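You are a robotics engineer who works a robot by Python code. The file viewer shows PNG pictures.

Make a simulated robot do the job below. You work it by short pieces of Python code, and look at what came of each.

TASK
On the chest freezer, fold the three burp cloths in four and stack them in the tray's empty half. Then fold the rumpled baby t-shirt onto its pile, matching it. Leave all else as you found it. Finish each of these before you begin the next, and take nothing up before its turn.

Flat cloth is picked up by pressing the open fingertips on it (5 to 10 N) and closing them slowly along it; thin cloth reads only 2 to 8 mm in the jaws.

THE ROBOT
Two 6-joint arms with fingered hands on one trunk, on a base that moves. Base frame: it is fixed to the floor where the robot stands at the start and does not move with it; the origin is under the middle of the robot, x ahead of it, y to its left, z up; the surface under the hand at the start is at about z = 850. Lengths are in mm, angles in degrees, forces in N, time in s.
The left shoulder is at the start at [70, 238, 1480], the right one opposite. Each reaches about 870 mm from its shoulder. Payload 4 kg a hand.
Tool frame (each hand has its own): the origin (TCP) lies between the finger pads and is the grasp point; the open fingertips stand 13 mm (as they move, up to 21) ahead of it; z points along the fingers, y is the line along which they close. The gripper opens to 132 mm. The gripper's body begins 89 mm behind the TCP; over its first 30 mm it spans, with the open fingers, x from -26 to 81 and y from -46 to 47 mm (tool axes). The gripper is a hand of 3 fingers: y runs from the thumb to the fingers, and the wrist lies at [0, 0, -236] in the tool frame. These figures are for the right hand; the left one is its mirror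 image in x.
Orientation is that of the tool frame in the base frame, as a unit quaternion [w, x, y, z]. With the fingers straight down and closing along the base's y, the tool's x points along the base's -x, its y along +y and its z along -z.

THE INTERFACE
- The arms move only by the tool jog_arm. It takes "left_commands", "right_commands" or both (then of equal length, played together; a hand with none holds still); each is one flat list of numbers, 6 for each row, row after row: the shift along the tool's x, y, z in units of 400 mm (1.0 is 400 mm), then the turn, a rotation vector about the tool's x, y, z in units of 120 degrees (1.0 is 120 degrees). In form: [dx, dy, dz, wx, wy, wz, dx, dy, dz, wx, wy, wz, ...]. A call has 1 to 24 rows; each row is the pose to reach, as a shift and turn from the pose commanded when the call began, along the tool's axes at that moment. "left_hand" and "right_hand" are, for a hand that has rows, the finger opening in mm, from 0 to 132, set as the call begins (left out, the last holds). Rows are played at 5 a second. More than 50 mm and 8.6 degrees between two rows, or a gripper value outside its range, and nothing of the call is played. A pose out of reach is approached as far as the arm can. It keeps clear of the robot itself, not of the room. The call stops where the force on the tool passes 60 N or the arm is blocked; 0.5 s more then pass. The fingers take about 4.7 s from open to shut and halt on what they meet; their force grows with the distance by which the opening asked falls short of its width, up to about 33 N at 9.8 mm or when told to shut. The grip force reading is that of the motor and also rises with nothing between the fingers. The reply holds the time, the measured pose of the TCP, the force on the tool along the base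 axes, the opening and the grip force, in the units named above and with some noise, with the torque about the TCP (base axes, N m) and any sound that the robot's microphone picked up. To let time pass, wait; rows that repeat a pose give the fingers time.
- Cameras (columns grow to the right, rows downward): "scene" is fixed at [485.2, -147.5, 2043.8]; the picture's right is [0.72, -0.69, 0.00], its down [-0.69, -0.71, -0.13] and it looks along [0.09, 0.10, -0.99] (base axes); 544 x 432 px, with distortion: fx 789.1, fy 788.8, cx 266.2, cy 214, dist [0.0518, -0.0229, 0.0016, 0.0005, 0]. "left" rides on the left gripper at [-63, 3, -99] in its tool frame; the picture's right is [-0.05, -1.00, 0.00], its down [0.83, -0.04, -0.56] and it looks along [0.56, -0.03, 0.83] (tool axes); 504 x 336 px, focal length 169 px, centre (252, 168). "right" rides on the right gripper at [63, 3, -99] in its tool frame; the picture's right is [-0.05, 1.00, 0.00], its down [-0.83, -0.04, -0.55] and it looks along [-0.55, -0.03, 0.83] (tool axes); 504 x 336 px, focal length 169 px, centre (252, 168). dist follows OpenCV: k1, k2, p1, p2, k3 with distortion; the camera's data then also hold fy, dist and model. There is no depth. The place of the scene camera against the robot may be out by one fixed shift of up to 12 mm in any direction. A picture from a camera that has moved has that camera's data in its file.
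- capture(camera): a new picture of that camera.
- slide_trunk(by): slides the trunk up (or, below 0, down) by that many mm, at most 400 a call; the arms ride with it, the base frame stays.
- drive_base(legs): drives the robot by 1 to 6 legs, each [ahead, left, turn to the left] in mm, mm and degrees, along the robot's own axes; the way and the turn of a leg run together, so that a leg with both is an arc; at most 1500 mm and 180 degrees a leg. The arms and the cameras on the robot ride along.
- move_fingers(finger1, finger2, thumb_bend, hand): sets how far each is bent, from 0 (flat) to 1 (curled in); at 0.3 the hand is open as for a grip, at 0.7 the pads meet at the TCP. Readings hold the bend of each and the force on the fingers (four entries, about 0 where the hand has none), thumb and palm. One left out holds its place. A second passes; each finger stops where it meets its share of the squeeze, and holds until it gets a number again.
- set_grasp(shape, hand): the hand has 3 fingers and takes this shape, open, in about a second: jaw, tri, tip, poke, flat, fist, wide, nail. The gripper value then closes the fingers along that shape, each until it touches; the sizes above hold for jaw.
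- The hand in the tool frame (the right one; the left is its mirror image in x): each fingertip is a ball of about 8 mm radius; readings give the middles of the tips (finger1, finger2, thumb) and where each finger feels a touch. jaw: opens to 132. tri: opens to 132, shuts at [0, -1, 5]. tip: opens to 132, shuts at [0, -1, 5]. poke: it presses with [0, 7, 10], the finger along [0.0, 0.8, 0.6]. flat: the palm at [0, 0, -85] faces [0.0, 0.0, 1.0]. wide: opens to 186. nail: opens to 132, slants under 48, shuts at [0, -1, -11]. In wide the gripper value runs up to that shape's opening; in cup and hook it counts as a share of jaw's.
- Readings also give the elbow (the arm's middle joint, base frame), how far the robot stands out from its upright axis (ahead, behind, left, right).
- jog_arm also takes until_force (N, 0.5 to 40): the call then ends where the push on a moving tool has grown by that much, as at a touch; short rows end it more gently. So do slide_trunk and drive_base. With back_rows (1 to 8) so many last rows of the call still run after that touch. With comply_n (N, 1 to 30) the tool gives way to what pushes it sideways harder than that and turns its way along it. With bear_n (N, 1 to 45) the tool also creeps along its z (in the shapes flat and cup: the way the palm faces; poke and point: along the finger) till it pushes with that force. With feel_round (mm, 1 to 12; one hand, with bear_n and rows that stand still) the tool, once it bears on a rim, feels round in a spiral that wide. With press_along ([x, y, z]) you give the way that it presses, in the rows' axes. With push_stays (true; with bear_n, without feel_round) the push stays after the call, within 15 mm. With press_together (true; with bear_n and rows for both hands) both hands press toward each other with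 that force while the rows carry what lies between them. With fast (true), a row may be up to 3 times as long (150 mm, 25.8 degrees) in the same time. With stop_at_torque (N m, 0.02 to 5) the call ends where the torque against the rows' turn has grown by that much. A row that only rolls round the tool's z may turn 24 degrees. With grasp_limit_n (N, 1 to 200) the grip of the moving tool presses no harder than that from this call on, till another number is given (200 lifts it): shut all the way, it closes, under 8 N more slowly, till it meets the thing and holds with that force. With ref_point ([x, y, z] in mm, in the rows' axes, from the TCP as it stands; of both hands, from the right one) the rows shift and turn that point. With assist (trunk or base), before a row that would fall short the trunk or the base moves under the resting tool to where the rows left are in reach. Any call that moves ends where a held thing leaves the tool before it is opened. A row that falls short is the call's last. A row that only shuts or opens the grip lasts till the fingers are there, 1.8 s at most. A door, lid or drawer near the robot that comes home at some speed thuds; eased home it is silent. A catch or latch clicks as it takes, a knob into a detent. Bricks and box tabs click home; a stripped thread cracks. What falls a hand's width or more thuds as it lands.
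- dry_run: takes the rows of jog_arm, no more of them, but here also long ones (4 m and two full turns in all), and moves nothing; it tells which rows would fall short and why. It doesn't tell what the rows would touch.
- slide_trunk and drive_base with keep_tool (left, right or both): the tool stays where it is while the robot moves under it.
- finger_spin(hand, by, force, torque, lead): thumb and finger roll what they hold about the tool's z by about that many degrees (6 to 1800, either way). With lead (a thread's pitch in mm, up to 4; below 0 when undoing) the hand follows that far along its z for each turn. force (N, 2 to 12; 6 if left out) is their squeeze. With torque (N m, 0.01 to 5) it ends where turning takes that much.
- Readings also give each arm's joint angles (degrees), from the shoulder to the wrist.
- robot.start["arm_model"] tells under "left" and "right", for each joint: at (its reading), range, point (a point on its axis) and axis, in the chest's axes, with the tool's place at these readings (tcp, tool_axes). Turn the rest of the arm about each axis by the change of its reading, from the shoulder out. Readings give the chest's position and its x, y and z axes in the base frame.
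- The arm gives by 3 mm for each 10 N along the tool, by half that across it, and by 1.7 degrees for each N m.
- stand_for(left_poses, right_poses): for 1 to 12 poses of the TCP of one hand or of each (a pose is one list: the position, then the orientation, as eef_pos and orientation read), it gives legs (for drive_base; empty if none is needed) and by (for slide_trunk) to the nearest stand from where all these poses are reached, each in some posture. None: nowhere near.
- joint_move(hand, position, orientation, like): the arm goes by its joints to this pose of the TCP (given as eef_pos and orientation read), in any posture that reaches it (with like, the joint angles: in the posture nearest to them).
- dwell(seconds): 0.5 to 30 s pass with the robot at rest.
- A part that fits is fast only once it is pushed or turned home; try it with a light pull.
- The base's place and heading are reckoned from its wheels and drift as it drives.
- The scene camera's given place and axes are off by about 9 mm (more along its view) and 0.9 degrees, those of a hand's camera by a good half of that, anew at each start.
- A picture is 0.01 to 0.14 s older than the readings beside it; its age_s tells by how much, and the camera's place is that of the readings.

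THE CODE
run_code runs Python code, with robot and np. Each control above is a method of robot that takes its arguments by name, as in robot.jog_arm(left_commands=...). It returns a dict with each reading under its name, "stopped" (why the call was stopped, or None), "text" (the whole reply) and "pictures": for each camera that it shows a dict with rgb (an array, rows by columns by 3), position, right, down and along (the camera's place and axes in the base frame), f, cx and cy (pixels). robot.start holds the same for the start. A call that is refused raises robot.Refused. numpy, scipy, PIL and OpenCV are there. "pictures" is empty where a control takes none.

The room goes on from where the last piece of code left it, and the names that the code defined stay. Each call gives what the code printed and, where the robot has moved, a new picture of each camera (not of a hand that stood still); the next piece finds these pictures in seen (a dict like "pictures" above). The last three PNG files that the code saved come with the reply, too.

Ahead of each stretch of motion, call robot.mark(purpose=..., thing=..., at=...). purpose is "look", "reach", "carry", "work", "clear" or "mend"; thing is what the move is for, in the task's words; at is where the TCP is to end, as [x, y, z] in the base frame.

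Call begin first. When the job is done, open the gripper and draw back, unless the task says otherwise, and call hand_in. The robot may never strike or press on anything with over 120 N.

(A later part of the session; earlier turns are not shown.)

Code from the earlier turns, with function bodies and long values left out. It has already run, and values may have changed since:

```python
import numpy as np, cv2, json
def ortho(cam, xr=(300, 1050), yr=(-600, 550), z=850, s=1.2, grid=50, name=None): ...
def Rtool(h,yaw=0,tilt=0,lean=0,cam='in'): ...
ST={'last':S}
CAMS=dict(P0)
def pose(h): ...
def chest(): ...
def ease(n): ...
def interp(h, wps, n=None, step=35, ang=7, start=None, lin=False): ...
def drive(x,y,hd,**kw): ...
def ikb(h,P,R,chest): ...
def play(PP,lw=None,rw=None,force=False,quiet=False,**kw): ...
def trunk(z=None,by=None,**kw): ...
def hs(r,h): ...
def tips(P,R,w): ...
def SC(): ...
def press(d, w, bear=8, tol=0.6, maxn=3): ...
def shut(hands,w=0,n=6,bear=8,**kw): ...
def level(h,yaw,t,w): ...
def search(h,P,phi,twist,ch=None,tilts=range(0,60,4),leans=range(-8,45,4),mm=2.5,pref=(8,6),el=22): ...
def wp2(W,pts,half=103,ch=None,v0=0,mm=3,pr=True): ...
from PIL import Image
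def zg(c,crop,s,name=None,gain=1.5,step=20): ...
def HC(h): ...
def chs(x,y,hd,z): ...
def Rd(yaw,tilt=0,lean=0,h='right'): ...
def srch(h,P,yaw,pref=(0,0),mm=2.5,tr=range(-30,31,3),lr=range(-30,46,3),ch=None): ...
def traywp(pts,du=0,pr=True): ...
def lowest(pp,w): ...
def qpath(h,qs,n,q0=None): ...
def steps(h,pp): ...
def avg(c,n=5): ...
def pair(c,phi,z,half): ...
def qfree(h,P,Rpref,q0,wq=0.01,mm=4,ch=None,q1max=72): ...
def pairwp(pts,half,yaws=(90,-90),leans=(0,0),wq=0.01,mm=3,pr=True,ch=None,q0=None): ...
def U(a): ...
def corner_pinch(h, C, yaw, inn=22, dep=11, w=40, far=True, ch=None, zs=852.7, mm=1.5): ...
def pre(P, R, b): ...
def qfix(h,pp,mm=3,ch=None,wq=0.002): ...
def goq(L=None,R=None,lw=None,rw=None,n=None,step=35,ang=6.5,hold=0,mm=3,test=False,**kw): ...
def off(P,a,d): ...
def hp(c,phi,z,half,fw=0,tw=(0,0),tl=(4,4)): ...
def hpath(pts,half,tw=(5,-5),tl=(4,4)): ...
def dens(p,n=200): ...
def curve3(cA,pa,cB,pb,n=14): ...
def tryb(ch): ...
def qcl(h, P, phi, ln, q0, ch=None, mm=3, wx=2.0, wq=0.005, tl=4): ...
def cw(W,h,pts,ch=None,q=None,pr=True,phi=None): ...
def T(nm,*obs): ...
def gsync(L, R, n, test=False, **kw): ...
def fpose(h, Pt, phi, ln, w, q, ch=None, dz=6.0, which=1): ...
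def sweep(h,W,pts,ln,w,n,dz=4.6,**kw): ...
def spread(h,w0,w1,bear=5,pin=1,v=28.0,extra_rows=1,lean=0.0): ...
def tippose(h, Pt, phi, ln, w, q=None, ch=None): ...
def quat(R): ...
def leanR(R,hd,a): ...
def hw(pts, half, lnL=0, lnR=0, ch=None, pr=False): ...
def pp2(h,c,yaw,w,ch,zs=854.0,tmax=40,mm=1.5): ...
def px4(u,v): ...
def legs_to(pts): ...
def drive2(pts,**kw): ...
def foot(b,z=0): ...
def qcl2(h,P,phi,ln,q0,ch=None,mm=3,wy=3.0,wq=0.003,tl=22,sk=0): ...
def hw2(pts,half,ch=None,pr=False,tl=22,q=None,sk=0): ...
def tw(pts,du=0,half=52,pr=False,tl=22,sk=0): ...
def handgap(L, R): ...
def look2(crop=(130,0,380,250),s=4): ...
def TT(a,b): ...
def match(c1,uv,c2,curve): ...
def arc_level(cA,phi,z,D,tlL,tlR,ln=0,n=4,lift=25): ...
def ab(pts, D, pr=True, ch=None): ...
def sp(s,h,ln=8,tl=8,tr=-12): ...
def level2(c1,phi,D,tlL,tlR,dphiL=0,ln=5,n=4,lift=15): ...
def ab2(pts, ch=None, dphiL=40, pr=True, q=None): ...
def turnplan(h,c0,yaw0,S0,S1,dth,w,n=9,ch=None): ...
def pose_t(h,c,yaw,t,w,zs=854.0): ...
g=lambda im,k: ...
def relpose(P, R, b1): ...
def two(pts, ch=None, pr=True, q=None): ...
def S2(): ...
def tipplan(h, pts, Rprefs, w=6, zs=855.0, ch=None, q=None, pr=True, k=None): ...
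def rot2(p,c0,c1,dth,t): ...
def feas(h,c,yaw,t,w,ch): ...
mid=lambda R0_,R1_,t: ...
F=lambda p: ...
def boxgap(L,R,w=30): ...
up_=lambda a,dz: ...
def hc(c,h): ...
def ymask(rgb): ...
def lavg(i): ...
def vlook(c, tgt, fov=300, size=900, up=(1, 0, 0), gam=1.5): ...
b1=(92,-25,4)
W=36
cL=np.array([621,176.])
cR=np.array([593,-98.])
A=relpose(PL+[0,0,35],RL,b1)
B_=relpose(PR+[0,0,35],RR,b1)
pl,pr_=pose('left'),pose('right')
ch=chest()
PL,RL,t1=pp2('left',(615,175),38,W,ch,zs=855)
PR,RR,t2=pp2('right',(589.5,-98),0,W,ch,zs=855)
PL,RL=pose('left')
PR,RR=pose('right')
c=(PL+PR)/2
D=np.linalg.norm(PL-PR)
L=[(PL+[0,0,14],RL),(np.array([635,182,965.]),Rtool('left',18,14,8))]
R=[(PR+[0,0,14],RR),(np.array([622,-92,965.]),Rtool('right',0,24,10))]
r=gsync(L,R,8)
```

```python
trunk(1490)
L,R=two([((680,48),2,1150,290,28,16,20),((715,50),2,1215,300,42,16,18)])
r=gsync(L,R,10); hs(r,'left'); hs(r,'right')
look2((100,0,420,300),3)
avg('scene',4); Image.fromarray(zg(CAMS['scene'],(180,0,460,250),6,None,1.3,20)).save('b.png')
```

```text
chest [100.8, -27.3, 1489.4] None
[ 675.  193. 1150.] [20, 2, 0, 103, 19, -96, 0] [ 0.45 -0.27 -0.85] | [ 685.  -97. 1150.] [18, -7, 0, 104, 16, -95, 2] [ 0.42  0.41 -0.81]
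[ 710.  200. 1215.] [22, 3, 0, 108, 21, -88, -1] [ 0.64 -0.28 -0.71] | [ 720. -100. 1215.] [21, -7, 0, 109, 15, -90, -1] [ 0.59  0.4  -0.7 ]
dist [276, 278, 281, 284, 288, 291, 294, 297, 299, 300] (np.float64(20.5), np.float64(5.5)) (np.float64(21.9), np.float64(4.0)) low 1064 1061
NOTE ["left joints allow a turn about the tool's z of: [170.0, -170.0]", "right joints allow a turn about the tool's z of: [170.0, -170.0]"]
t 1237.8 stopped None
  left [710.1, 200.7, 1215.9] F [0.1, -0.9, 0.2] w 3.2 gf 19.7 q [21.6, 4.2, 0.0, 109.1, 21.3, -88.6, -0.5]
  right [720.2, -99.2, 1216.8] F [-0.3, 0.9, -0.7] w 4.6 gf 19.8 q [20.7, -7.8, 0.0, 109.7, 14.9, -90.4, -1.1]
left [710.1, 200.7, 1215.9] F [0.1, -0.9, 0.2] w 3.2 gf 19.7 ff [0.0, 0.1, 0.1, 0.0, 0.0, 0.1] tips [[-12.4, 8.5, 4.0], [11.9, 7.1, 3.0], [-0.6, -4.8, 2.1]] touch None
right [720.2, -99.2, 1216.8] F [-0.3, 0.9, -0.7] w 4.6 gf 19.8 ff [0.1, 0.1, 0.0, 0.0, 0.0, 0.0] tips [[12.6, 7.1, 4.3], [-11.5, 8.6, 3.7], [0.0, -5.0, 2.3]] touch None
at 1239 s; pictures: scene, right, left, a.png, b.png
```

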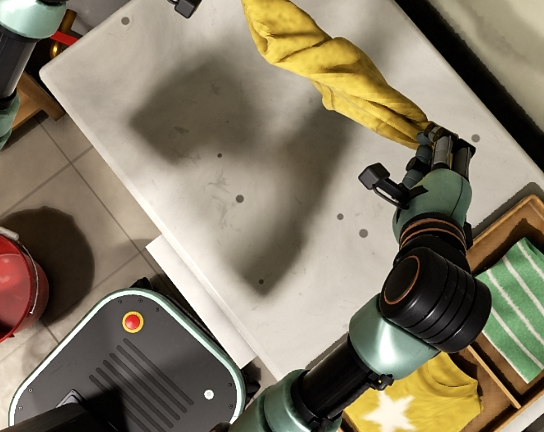

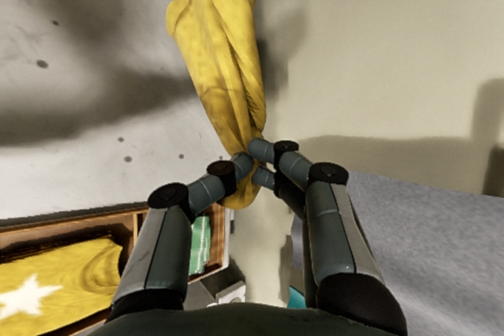

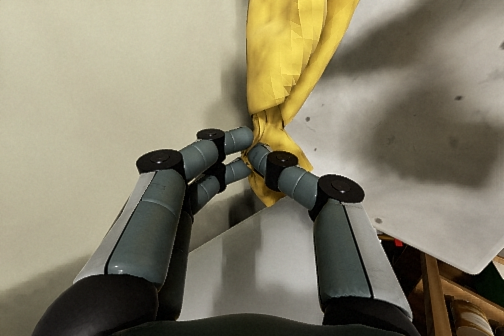

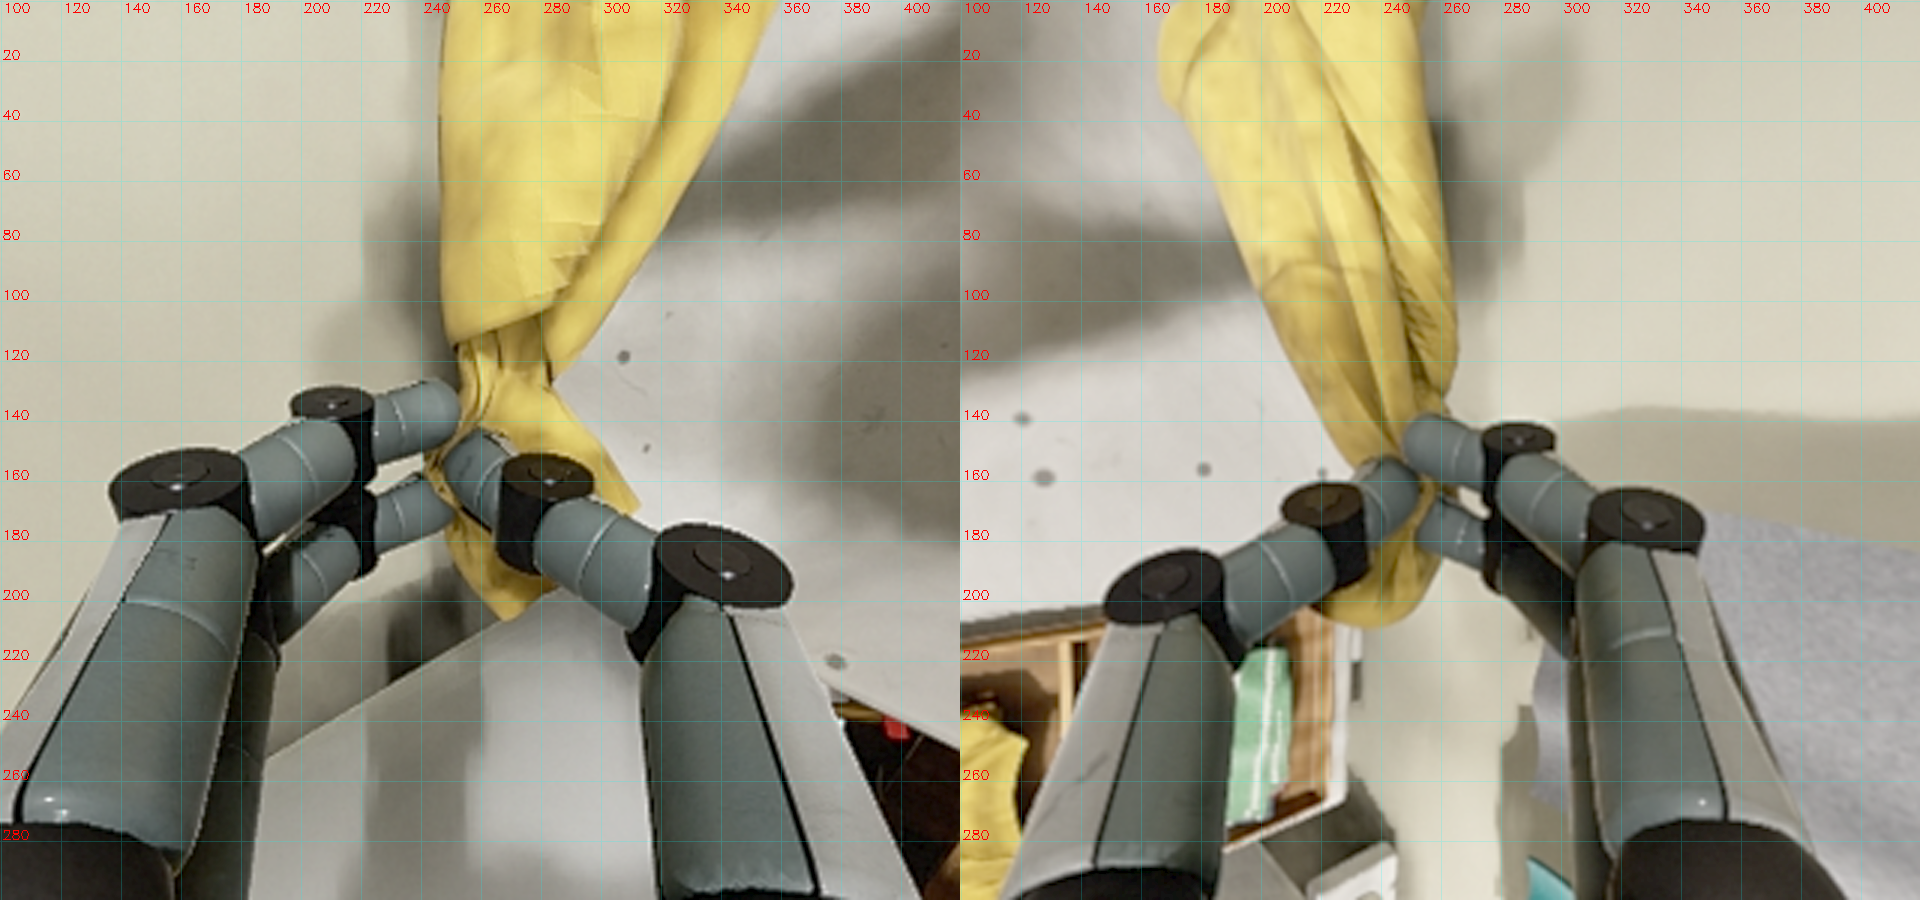

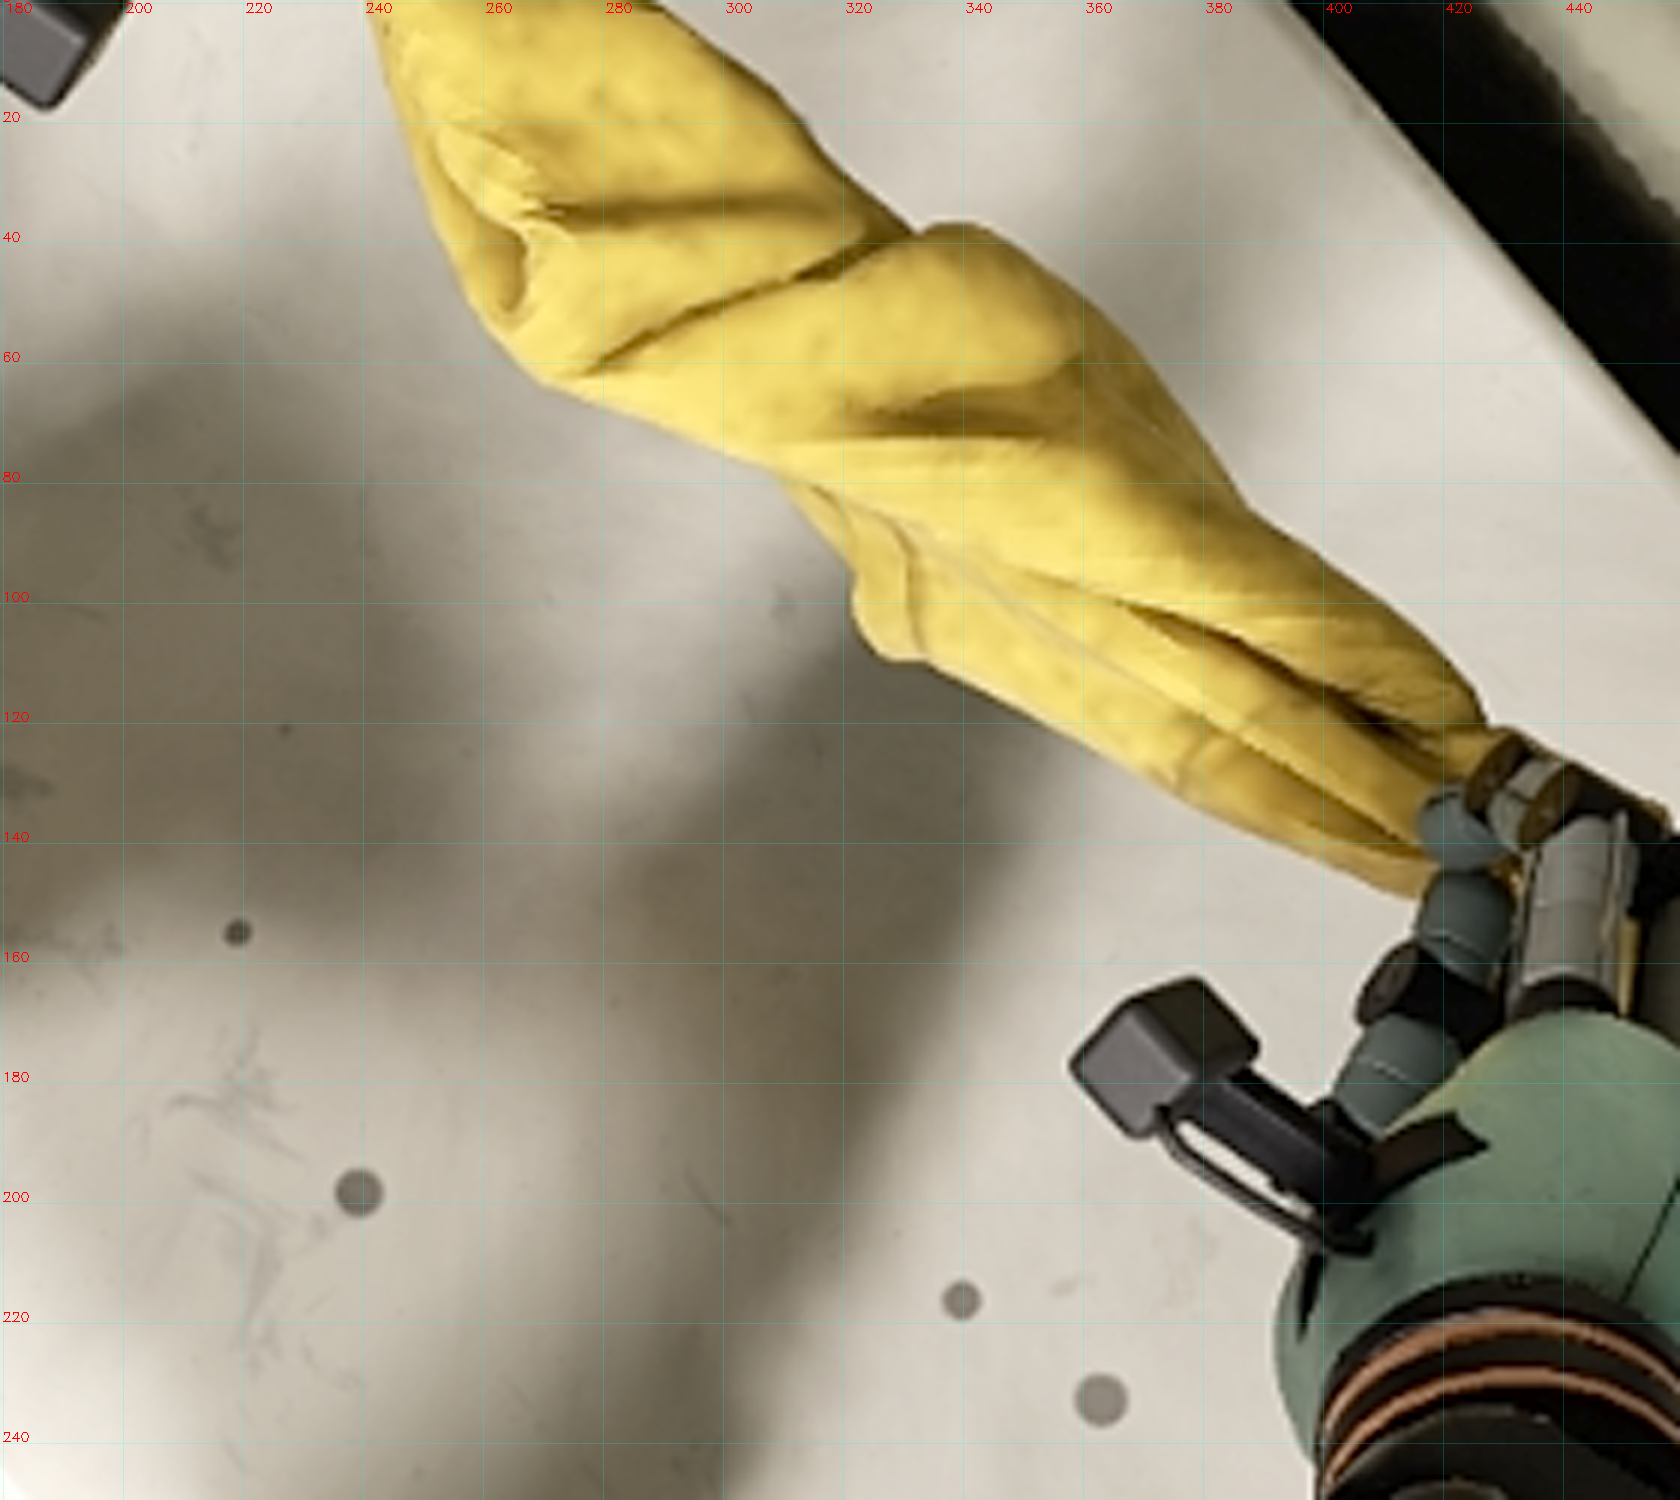

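```python
robot.mark(purpose='work',thing='baby t-shirt: lay it out',at=[560.,55.,900.])
L,R=two([((790,55),2,1190,298,45,14,16),((835,58),2,1130,298,45,14,16),((800,58),2,1060,298,38,14,16),((730,56),2,990,298,28,14,18),((650,55),2,935,298,18,12,22),((580,55),2,905,298,14,10,26)])
r=gsync(L,R,24); hs(r,'left'); hs(r,'right')
look2((100,0,420,300),3)
avg('scene',4); Image.fromarray(g(ortho(S2(),xr=(500,900),yr=(-200,280),z=860,s=3.2,grid=20),1.2)).save('b.png')
```

```text
[ 785.  204. 1190.] [29, 1, 0, 90, 17, -75, -6] [ 0.69 -0.24 -0.69] | [ 795.  -94. 1190.] [27, -9, 0, 92, 8, -75, -3] [ 0.66  0.31 -0.68]
[ 830.  207. 1130.] [34, 1, 0, 70, 19, -61, -11] [ 0.69 -0.24 -0.69] | [ 840.  -91. 1130.] [31, -8, 0, 74, 8, -60, -4] [ 0.68  0.28 -0.68]
[ 795.  207. 1060.] [30, 1, 0, 67, 19, -61, -11] [ 0.6  -0.24 -0.76] | [ 805.  -91. 1060.] [27, -8, 0, 71, 8, -60, -4] [ 0.59  0.28 -0.76]
[725. 205. 990.] [23, 1, 0, 70, 18, -67, -9] [ 0.46 -0.24 -0.86] | [735. -93. 990.] [20, -7, 0, 72, 12, -65, -4] [ 0.44  0.32 -0.84]
[645. 204. 935.] [14, 1, 0, 75, 14, -73, -6] [ 0.3  -0.21 -0.93] | [655. -94. 935.] [12, -6, 0, 76, 16, -70, -4] [ 0.29  0.37 -0.88]
[575. 204. 905.] [4, 0, 0, 83, 11, -75, -5] [ 0.24 -0.17 -0.96] | [585. -94. 905.] [3, -5, 0, 81, 22, -71, -6] [ 0.22  0.44 -0.87]
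dist [300, 299, 299, 298, 298, 298, 298, 298, 298, 298, 298, 298, 298, 298, 298, 298, 298, 298, 298, 298, 298, 298, 298, 298] (np.float64(27.9), np.float64(2.7)) (np.float64(27.9), np.float64(2.8)) low 891 890
NOTE ["left joints allow a turn about the tool's z of: [160.0, -170.0]", "right joints allow a turn about the tool's z of: [170.0, -160.0]"]
t 1244.1 stopped None
  left [574.5, 203.4, 904.9] F [0.6, -0.4, 0.1] w 3.0 gf 20.1 q [3.9, 0.5, 0.0, 84.2, 11.5, -74.9, -5.0]
  right [585.9, -95.0, 904.4] F [0.1, 0.8, -0.6] w 4.6 gf 20.4 q [2.7, -5.0, 0.0, 81.6, 22.0, -71.1, -6.7]
left [574.5, 203.4, 904.9] F [0.6, -0.4, 0.1] w 3.0 gf 20.1 ff [0.0, 0.0, 0.0, 0.0, 0.0, 0.0] tips [[-12.1, 7.1, 4.0], [11.9, 7.1, 3.0], [0.0, -5.5, 2.0]] touch None
right [585.9, -95.0, 904.4] F [0.1, 0.8, -0.6] w 4.6 gf 20.4 ff [0.0, 0.1, 0.0, 0.0, 0.1, 0.1] tips [[12.6, 7.1, 4.3], [-12.3, 6.4, 2.6], [0.0, -5.0, 2.3]] touch None
at 1244 s; pictures: scene, right, left, a.png, b.png
```

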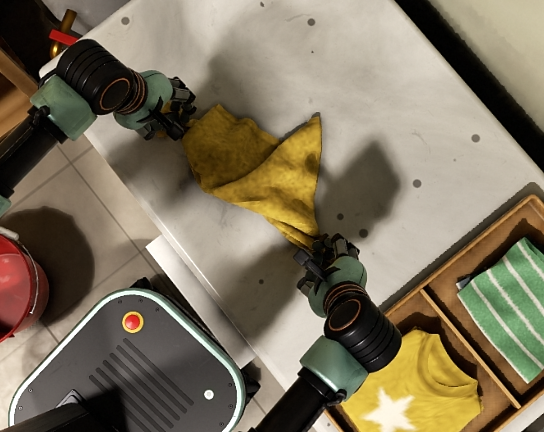

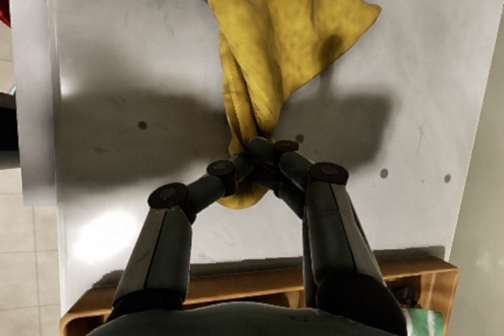

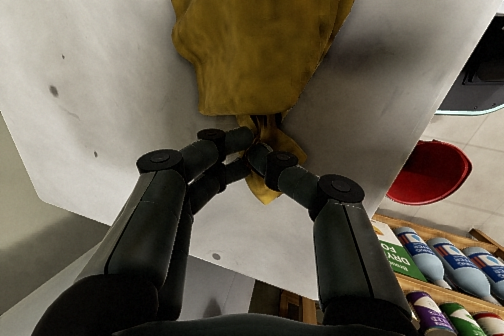

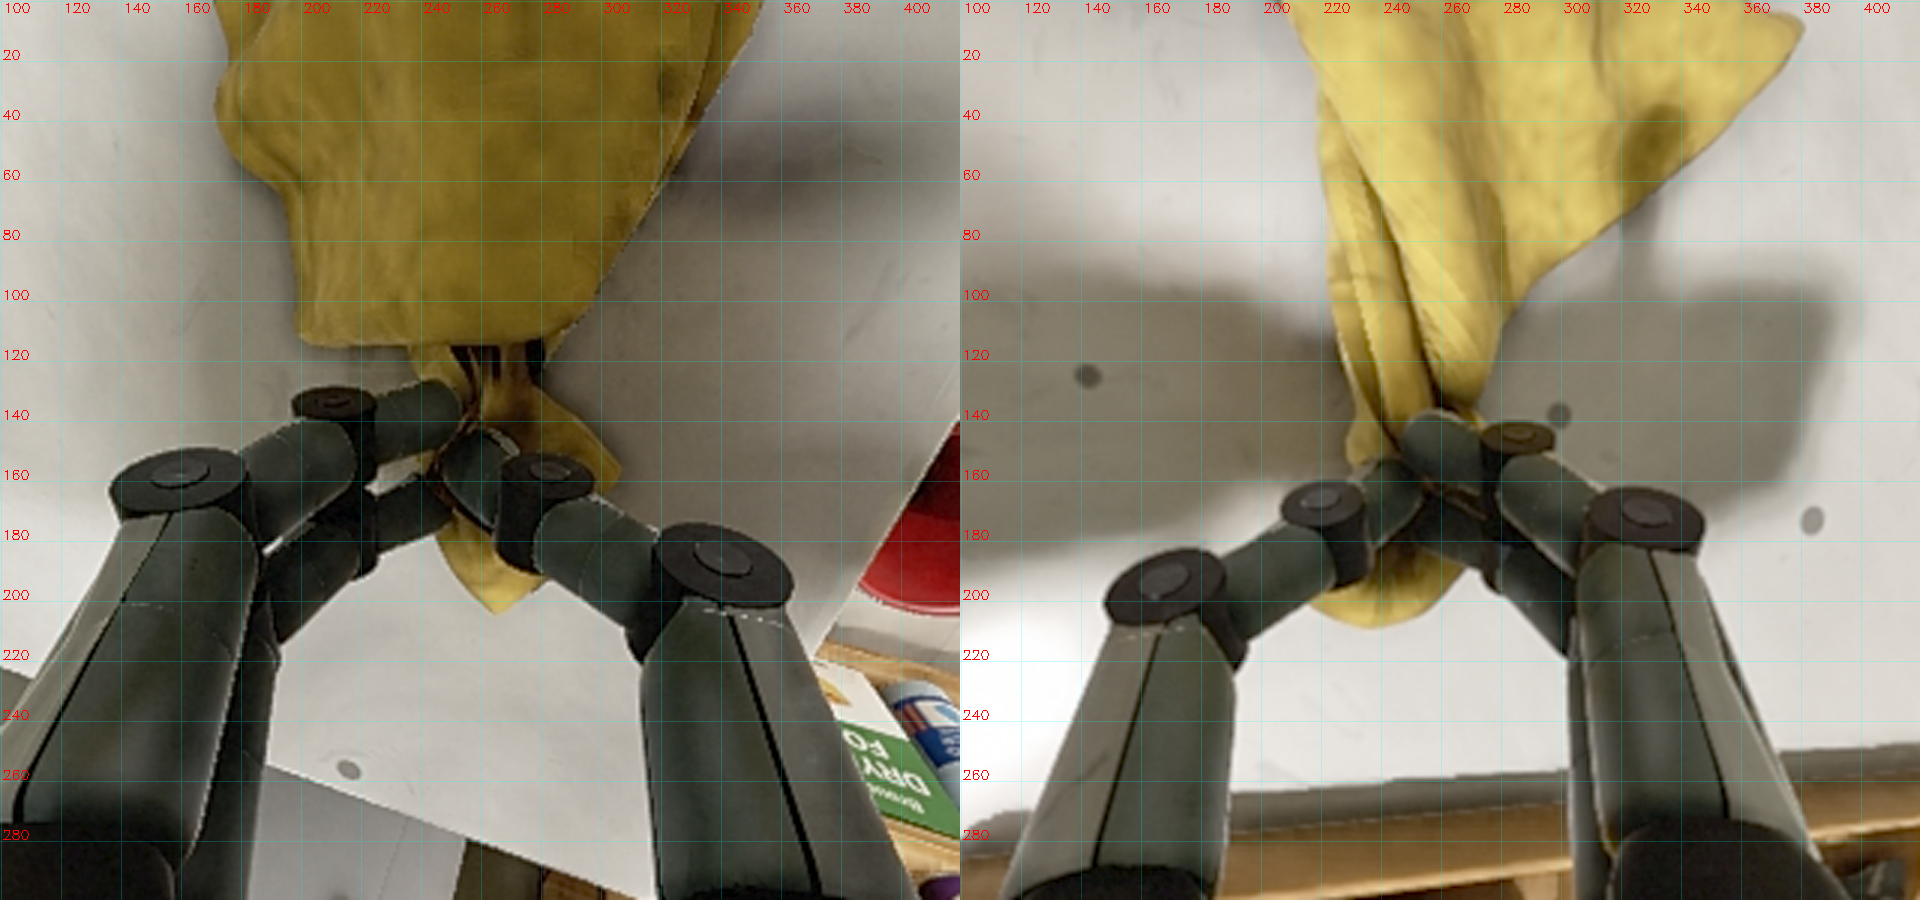

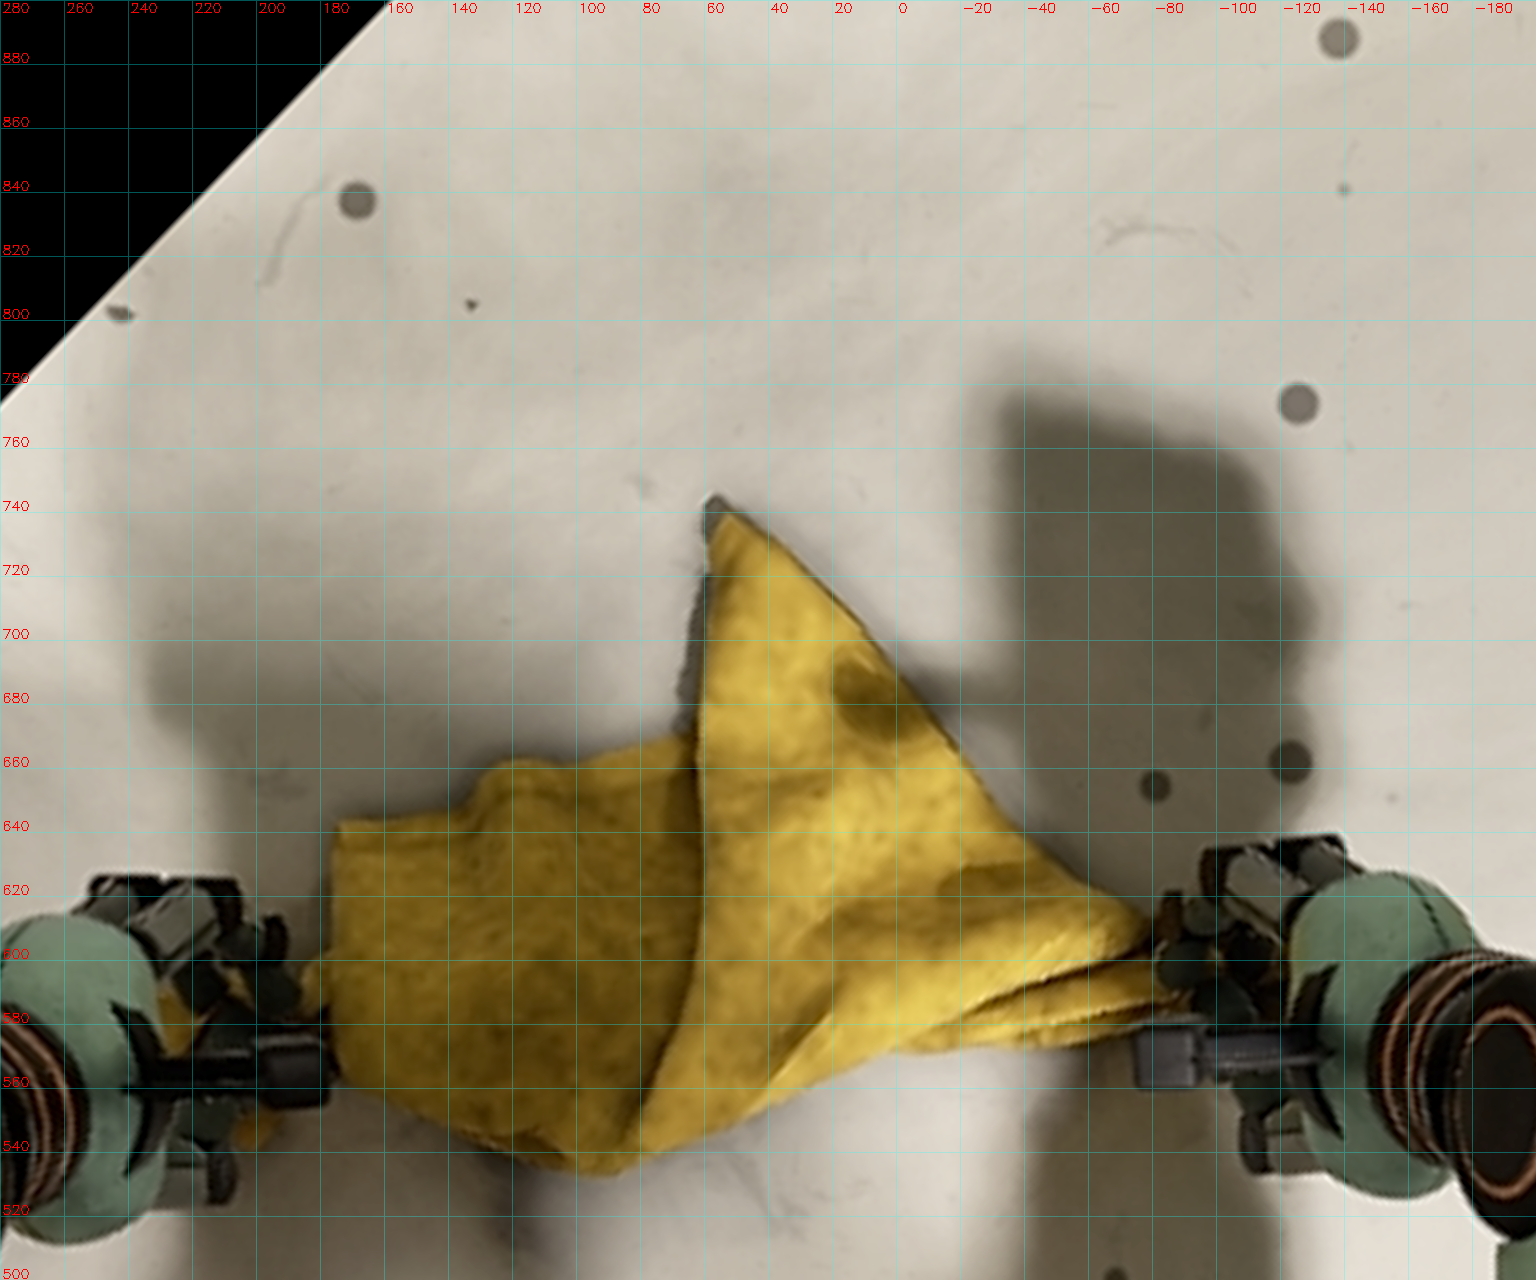

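```python
PL,RL=pose('left'); PR,RR=pose('right')
Ld=(np.array([572,203,882.]),RL)
robot.mark(purpose='clear',thing='baby t-shirt: right sleeve',at=[585.,-95.,930.])
r=goq([Ld],[(np.array([584,-95,878.]),RR)],n=3,quiet=True)
r=play({'right':[(np.array([584,-96,878.+k]),RR) for k in (0,0,1,3,8)]},rw=32,quiet=True)
tt=np.r_[0,ease(9)]
Rp=tipplan('right',[np.array([645,128])+t*np.array([80,12]) for t in tt],[Rtool('right',8,48,0) for t in tt],w=32,zs=855,pr=False,k=1)
print([(tips(p,r_,32)[:,2]-863).round().tolist() for p,r_ in Rp[::3]],[round(handgap(Ld,b)) for b in Rp[::3]],Rp[0][1][:,2])
robot.mark(purpose='reach',thing='baby t-shirt: its hem',at=[float(x) for x in Rp[0][0]])
pp=goq(R=[(np.array([590,-85,925.]),RR),(np.array([615,40,935.]),mid(RR,Rp[0][1],.6)),up_(Rp[0],32)],test=True); print(min(handgap(Ld,b) for b in pp['right']))
r=play(pp)
avg('right',4); avg('left',4); avg('scene',4)
Image.fromarray(np.hstack([g(ortho(c,xr=(500,780),yr=(-60,240),z=858,s=2.2,grid=20),1.5) for c in (HC('left'),S2(),HC('right'))])).save('a.png')
```

```text
[[19.0, 0.0, 0.0], [18.0, 0.0, -2.0], [17.0, 0.0, -6.0], [16.0, 0.0, -8.0]] [21, 18, 25, 32] [ 0.20491209  0.79991649 -0.56406626]
right dev max 16 end 6 (np.float64(43.5), np.float64(11.3))
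right dev max 16 end 6 (np.float64(33.0), np.float64(8.5))
right dev max 16 end 6 (np.float64(24.9), np.float64(6.4))
29.911641063534717
right n 16 worst margin (-107.8, 15, array([ 32., -15.,   0.,  17.,  65., -47., -37.]))
Traceback (most recent call last):
  File "code497", line 11, in <module>
    r=play(pp)
  File "code13", line 9, in play
    raise Exception(d['text'])
Exception: right hand would fall short: row 15, 16 (row 15: the arm is stretched; short by 6.0 mm and 0.0 degrees; the last pose is in reach with the trunk moved by -800.0 mm; with assist the robot looks for a place from which the rows are in reach)
right fingertips at the last pose, as now bent (base frame): [[642.0, 142.0, 914.0], [645.0, 130.0, 893.0], [595.0, 138.0, 895.0]]
at 1248 s; pictures: scene, right, left
```

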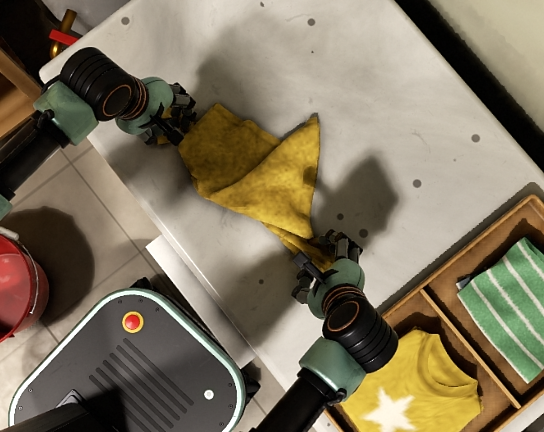

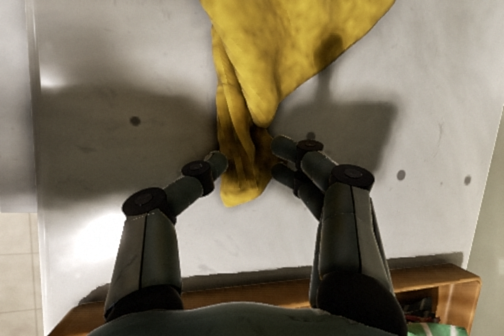

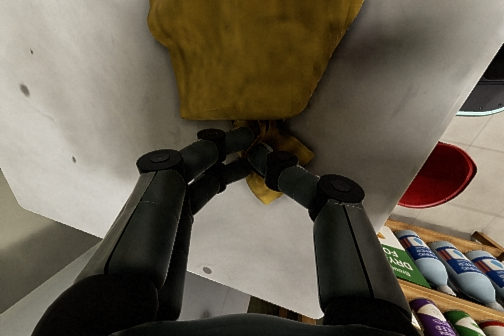

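```python
b=ST['last']['robot x, y, heading']
for hd,z in [(b[2],1370),(10,1370),(14,1370)]:
    ch=chs(b[0],b[1],hd,z); print(hd,z)
    Rp=tipplan('right',[np.array([645,128]),np.array([725,140])],[Rtool('right',8,48,0),Rtool('right',8,45,0)],w=32,zs=855,k=1,ch=ch,q=np.array([30,-8,0,60,35,-80,0.]))
    print([round(handgap(Ld,x)) for x in Rp],ikb('left',*pose('left'),ch))
```

```text
4.2 1370
r [620. 125. 875.] 1 [22.2  0.   9.8] [35, -12, 0, 25, 67, -70, -26] 23 [-0.06  0.94 -0.33]
r [699. 144. 871.] 1 [20.5  0.   1.5] [40, -15, 0, 22, 63, -51, -26] 24 [ 0.19  0.87 -0.45]
[43, 38] (10.896304717613567, array([  4.06890531,   1.05906093,   0.        , 101.11620045,
        11.78839743, -91.82557618,  -1.63976282]))
10 1370
r [622. 125. 878.] 1 [19.1  0.  14.8] [37, -11, 0, 35, 47, -80, -7] 11 [-0.26  0.77 -0.58]
r [699. 143. 873.] 1 [18.1  0.   5. ] [42, -12, 0, 28, 46, -60, -9] 10 [ 0.04  0.77 -0.63]
[36, 39] (2.416704451254194, array([  7.98806445,  -7.26377297,   0.        ,  95.93904504,
         4.79061613, -91.85009272,  -8.33476598]))
14 1370
r [621. 126. 877.] 1 [18.7  0.  12.9] [27, -8, 0, 52, 46, -81, -1] 7 [-0.2   0.77 -0.61]
r [700. 142. 874.] 1 [16.6  0.   8. ] [44, -9, 0, 28, 41, -66, -3] 2 [-0.07  0.7  -0.71]
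[34, 40] (-2.779012367656918, array([ 10.29596035, -12.39085078,   0.        ,  92.07740258,
         0.46640792, -91.11372853, -12.17161379]))
at 1248 s; pictures: none, as the robot has not moved
```

```python
PR,RR=pose('right')
r=goq(R=[(np.array([588,-90,935.]),RR)],quiet=True,n=3)
r=trunk(1370,keep_tool='both')
r=drive(b[0],b[1],10.2,keep_tool='left')
Ld=pose('left')
tt=np.r_[0,ease(9)]
Rp=tipplan('right',[np.array([645,128])+t*np.array([80,12]) for t in tt],[Rtool('right',8,50,0) for t in tt],w=32,zs=855,pr=False,k=1)
print([(tips(p,r_,32)[:,2]-863).round().tolist() for p,r_ in Rp[::3]],[round(handgap(Ld,x)) for x in Rp[::3]])
pp=goq(R=[(np.array([610,50,935.]),mid(RR,Rp[0][1],.6)),up_(Rp[0],32)],test=True); print(min(handgap(Ld,x) for x in pp['right']))
r=play(pp)
avg('right',4); avg('left',4); avg('scene',4)
Image.fromarray(np.hstack([g(ortho(c,xr=(500,780),yr=(-60,240),z=858,s=2.2,grid=20),1.5) for c in (HC('left'),S2(),HC('right'))])).save('a.png')
```

```text
chest [99.6, -27.3, 1372.4] None
t 1252.5 stopped None
  left [571.5, 204.1, 882.6] F [0.1, 0.0, 0.7] w 3.0 gf 19.8 q [7.8, -8.1, 0.0, 96.3, 3.7, -91.7, -8.4]
  right [591.3, -38.0, 935.0] F [0.0, 0.3, -0.7] w 31.5 gf 0.1 q [4.0, -8.7, 0.0, 106.8, 17.1, -96.2, 2.1]
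[94.3, -28.7, 10.2] [99.8, -27.2, 1372.4]
[[19.0, 0.0, 14.0], [19.0, 0.0, 12.0], [18.0, 0.0, 9.0], [18.0, 0.0, 5.0]] [37, 35, 30, 40]
right dev max 5 end 1 (np.float64(30.1), np.float64(7.8))
43.930894711206335
NOTE ["right joints allow a turn about the tool's z of: [170.0, -170.0]"]
t 1254.5 stopped None
  left [571.8, 203.8, 882.6] F [0.1, 0.0, 0.6] w 3.0 gf 19.7 q [7.7, -8.1, 0.0, 96.4, 3.7, -91.7, -8.4]
  right [621.6, 124.7, 908.7] F [0.6, 1.2, -0.3] w 31.5 gf 0.1 q [31.4, -10.7, 0.0, 49.4, 47.0, -85.1, -1.8]
at 1254 s; pictures: scene, right, a.png
```

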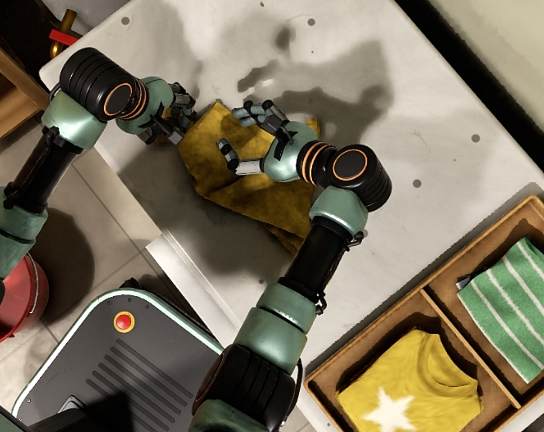

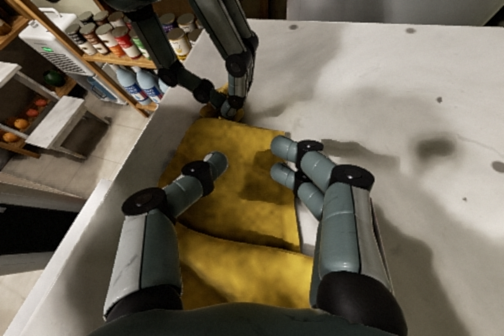

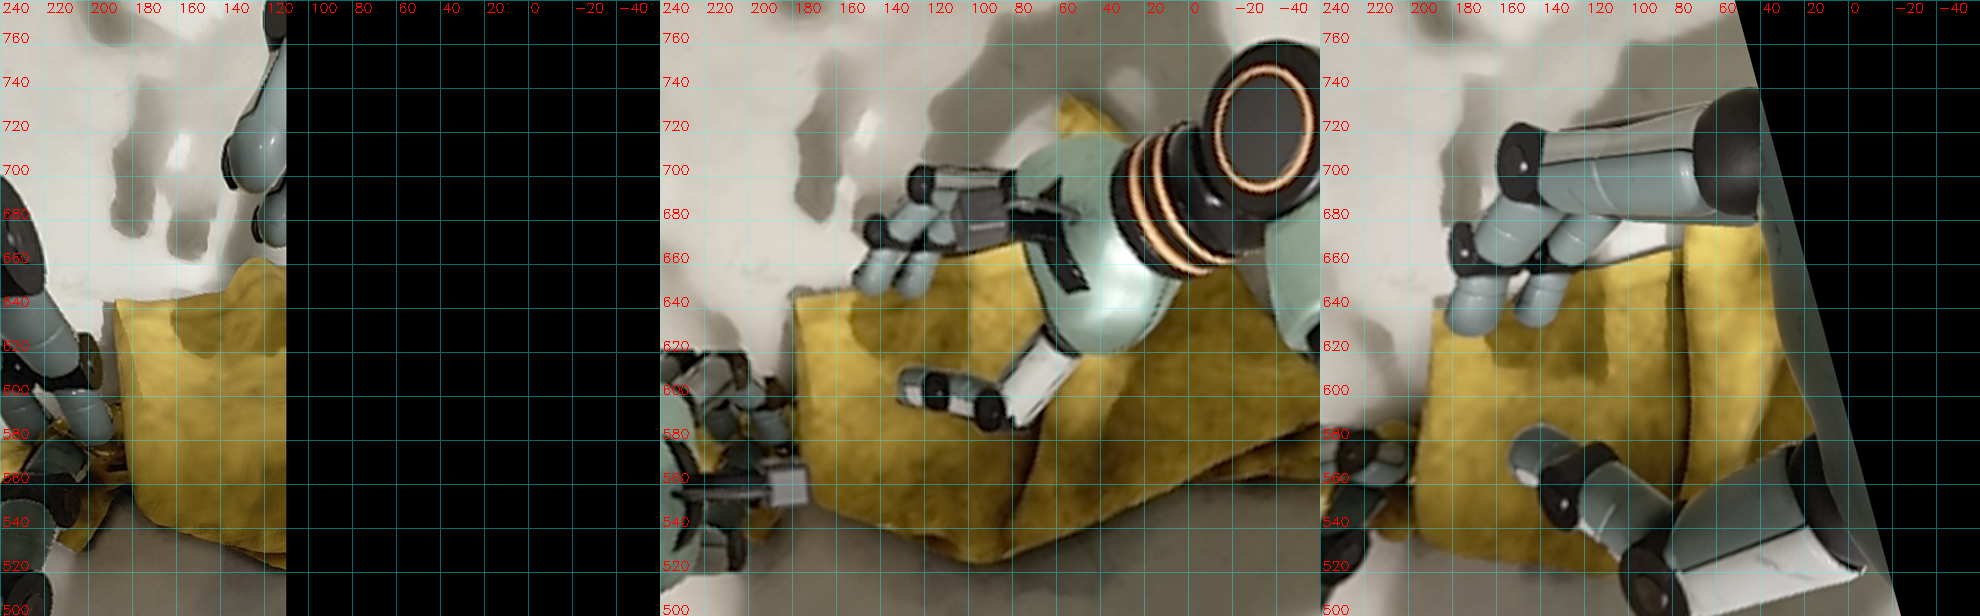

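```python
tt=np.r_[0,ease(10)]
Rp=tipplan('right',[np.array([638,138])+t*np.array([72,8]) for t in tt],[Rtool('right',8,54,-6) for t in tt],w=32,zs=855,pr=False,k=1)
print([(tips(p,r_,32)[:,2]-863).round().tolist() for p,r_ in Rp[::3]],[round(handgap(Ld,x)) for x in Rp[::3]])
r=goq(R=[up_(Rp[0],8)],n=3,quiet=True)
r=play({'right':interp('right',[Rp[0]],2)+[Rp[0]]*2},quiet=True,bear_n=4); hs(r,'right')
robot.mark(purpose='work',thing='baby t-shirt: unroll its hem',at=[float(x) for x in Rp[-1][0]])
r=play({'right':Rp[1:]},bear_n=4); hs(r,'left'); hs(r,'right')
avg('right',4); avg('left',4); avg('scene',4)
Image.fromarray(np.hstack([g(ortho(c,xr=(500,800),yr=(-60,240),z=858,s=2.2,grid=20),1.5) for c in (HC('left'),S2(),HC('right'))])).save('a.png')
```

```text
[[20.0, 0.0, 18.0], [19.0, 0.0, 16.0], [19.0, 0.0, 14.0], [19.0, 0.0, 11.0]] [28, 28, 23, 23]
right [613.6, 141.5, 875.6] F [0.9, 0.7, 2.1] w 31.5 gf 0.0 ff [0.0, 0.0, 0.0, 0.0, 0.0, 0.0] tips [[11.8, 24.0, 5.2], [-11.5, 24.1, 4.9], [-0.5, -25.6, 4.1]] touch None
NOTE ["right joints allow a turn about the tool's z of: [170.0, -160.0]"]
t 1259.2 stopped None
  left [571.3, 203.7, 882.8] F [0.3, 0.0, 0.6] w 3.0 gf 20.0 q [7.8, -8.1, 0.0, 96.2, 3.7, -91.7, -8.4]
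  right [683.9, 156.4, 872.3] F [-2.0, 0.3, 6.3] w 31.7 gf 0.0 q [41.1, -12.4, 0.0, 27.3, 47.8, -60.6, -4.7]
left [571.3, 203.7, 882.8] F [0.3, 0.0, 0.6] w 3.0 gf 20.0 ff [0.0, 0.0, 0.0, 0.0, 0.1, 0.1] tips [[-12.1, 7.1, 4.0], [11.9, 7.1, 3.0], [0.0, -5.5, 2.0]] touch None
right [683.9, 156.4, 872.3] F [-2.0, 0.3, 6.3] w 31.7 gf 0.0 ff [0.0, 4.4, 0.0, 0.0, 0.0, 0.1] tips [[11.8, 24.0, 5.2], [-11.6, 25.3, 5.2], [-0.5, -25.6, 4.1]] touch [None, [-15.6, 24.1, 13.8], None]
at 1259 s; pictures: scene, right, a.png
```

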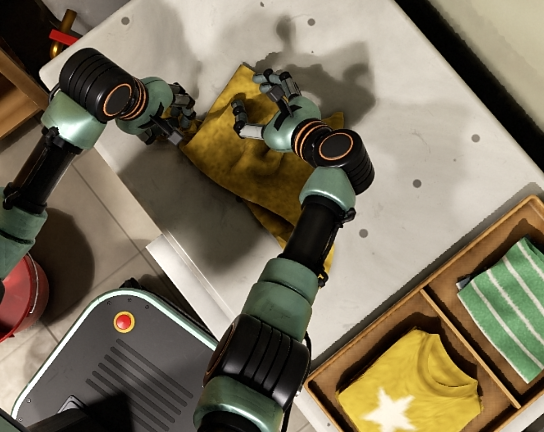

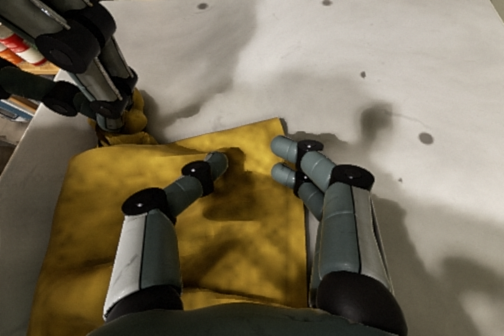

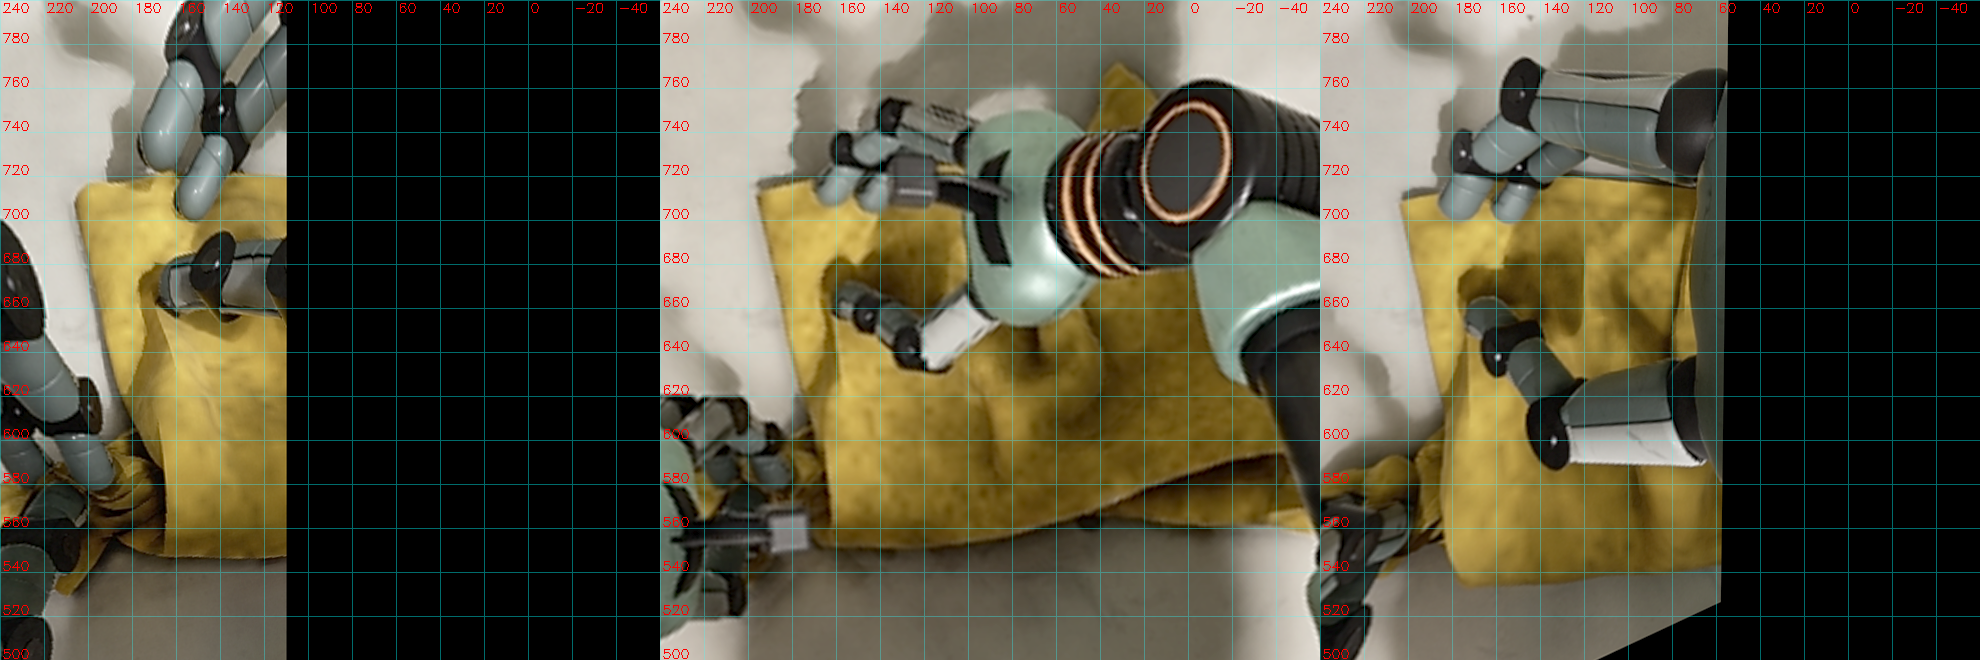

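```python
W=30; ch=chest(); print(ch)
a=pp2('left',(688,184),4,W,ch,zs=855); b_=pp2('right',(692,-14),4,W,ch,zs=855); print(a and a[2],b_ and b_[2])
PL,RL=pose('left'); PR,RR=pose('right')
robot.mark(purpose='clear',thing='baby t-shirt: left sleeve',at=[575.,205.,915.])
r=play({'left':[(PL+[0,0,k],RL) for k in (0,0,1,3,8)],'right':[(PR+[0,0,k],RR) for k in (5,12,20,28,32)]},lw=32,quiet=True)
Rp0=tipplan('right',[np.array([748,24])],[Rtool('right',8,28,2)],w=32,zs=855,k=1)[0]
robot.mark(purpose='reach',thing='baby t-shirt: its hem corners',at=[688.,184.,868.])
pp=goq(L=[(PL+[5,2,45],RL),up_(a[:2],34)],R=[up_(Rp0,34)],test=True); print([round(handgap(x,y)) for x,y in zip(pp['left'],pp['right'])])
r=play(pp)
avg('right',4); avg('left',4); avg('scene',4)
Image.fromarray(np.hstack([g(ortho(c,xr=(520,820),yr=(-60,240),z=857,s=2.2,grid=20),1.5) for c in (HC('left'),S2(),HC('right'))])).save('a.png')
```

```text
(99.1, -27.2, 1372.4, 10.1)
0 12
r [722.  28. 872.] 1 [11.1  0.   4.8] [43, -7, 0, 37, 23, -76, 1] 0 [-0.03  0.47 -0.88]
left dev max 7 end 0 (np.float64(43.0), np.float64(7.3))
[38, 61, 71, 57, 46]
NOTE ["left joints allow a turn about the tool's z of: [170.0, -160.0]", "right joints allow a turn about the tool's z of: [160.0, -170.0]"]
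t 1262.5 stopped None
  left [689.4, 183.7, 902.8] F [0.3, 0.1, 0.3] w 31.4 gf 0.1 q [43.9, -13.6, 0.0, 45.7, -9.7, -90.6, 3.3]
  right [722.0, 27.8, 906.6] F [0.0, 0.5, -0.7] w 31.5 gf 0.0 q [39.5, -7.6, 0.0, 50.3, 21.8, -84.7, 5.3]
at 1263 s; pictures: scene, right, left, a.png
```

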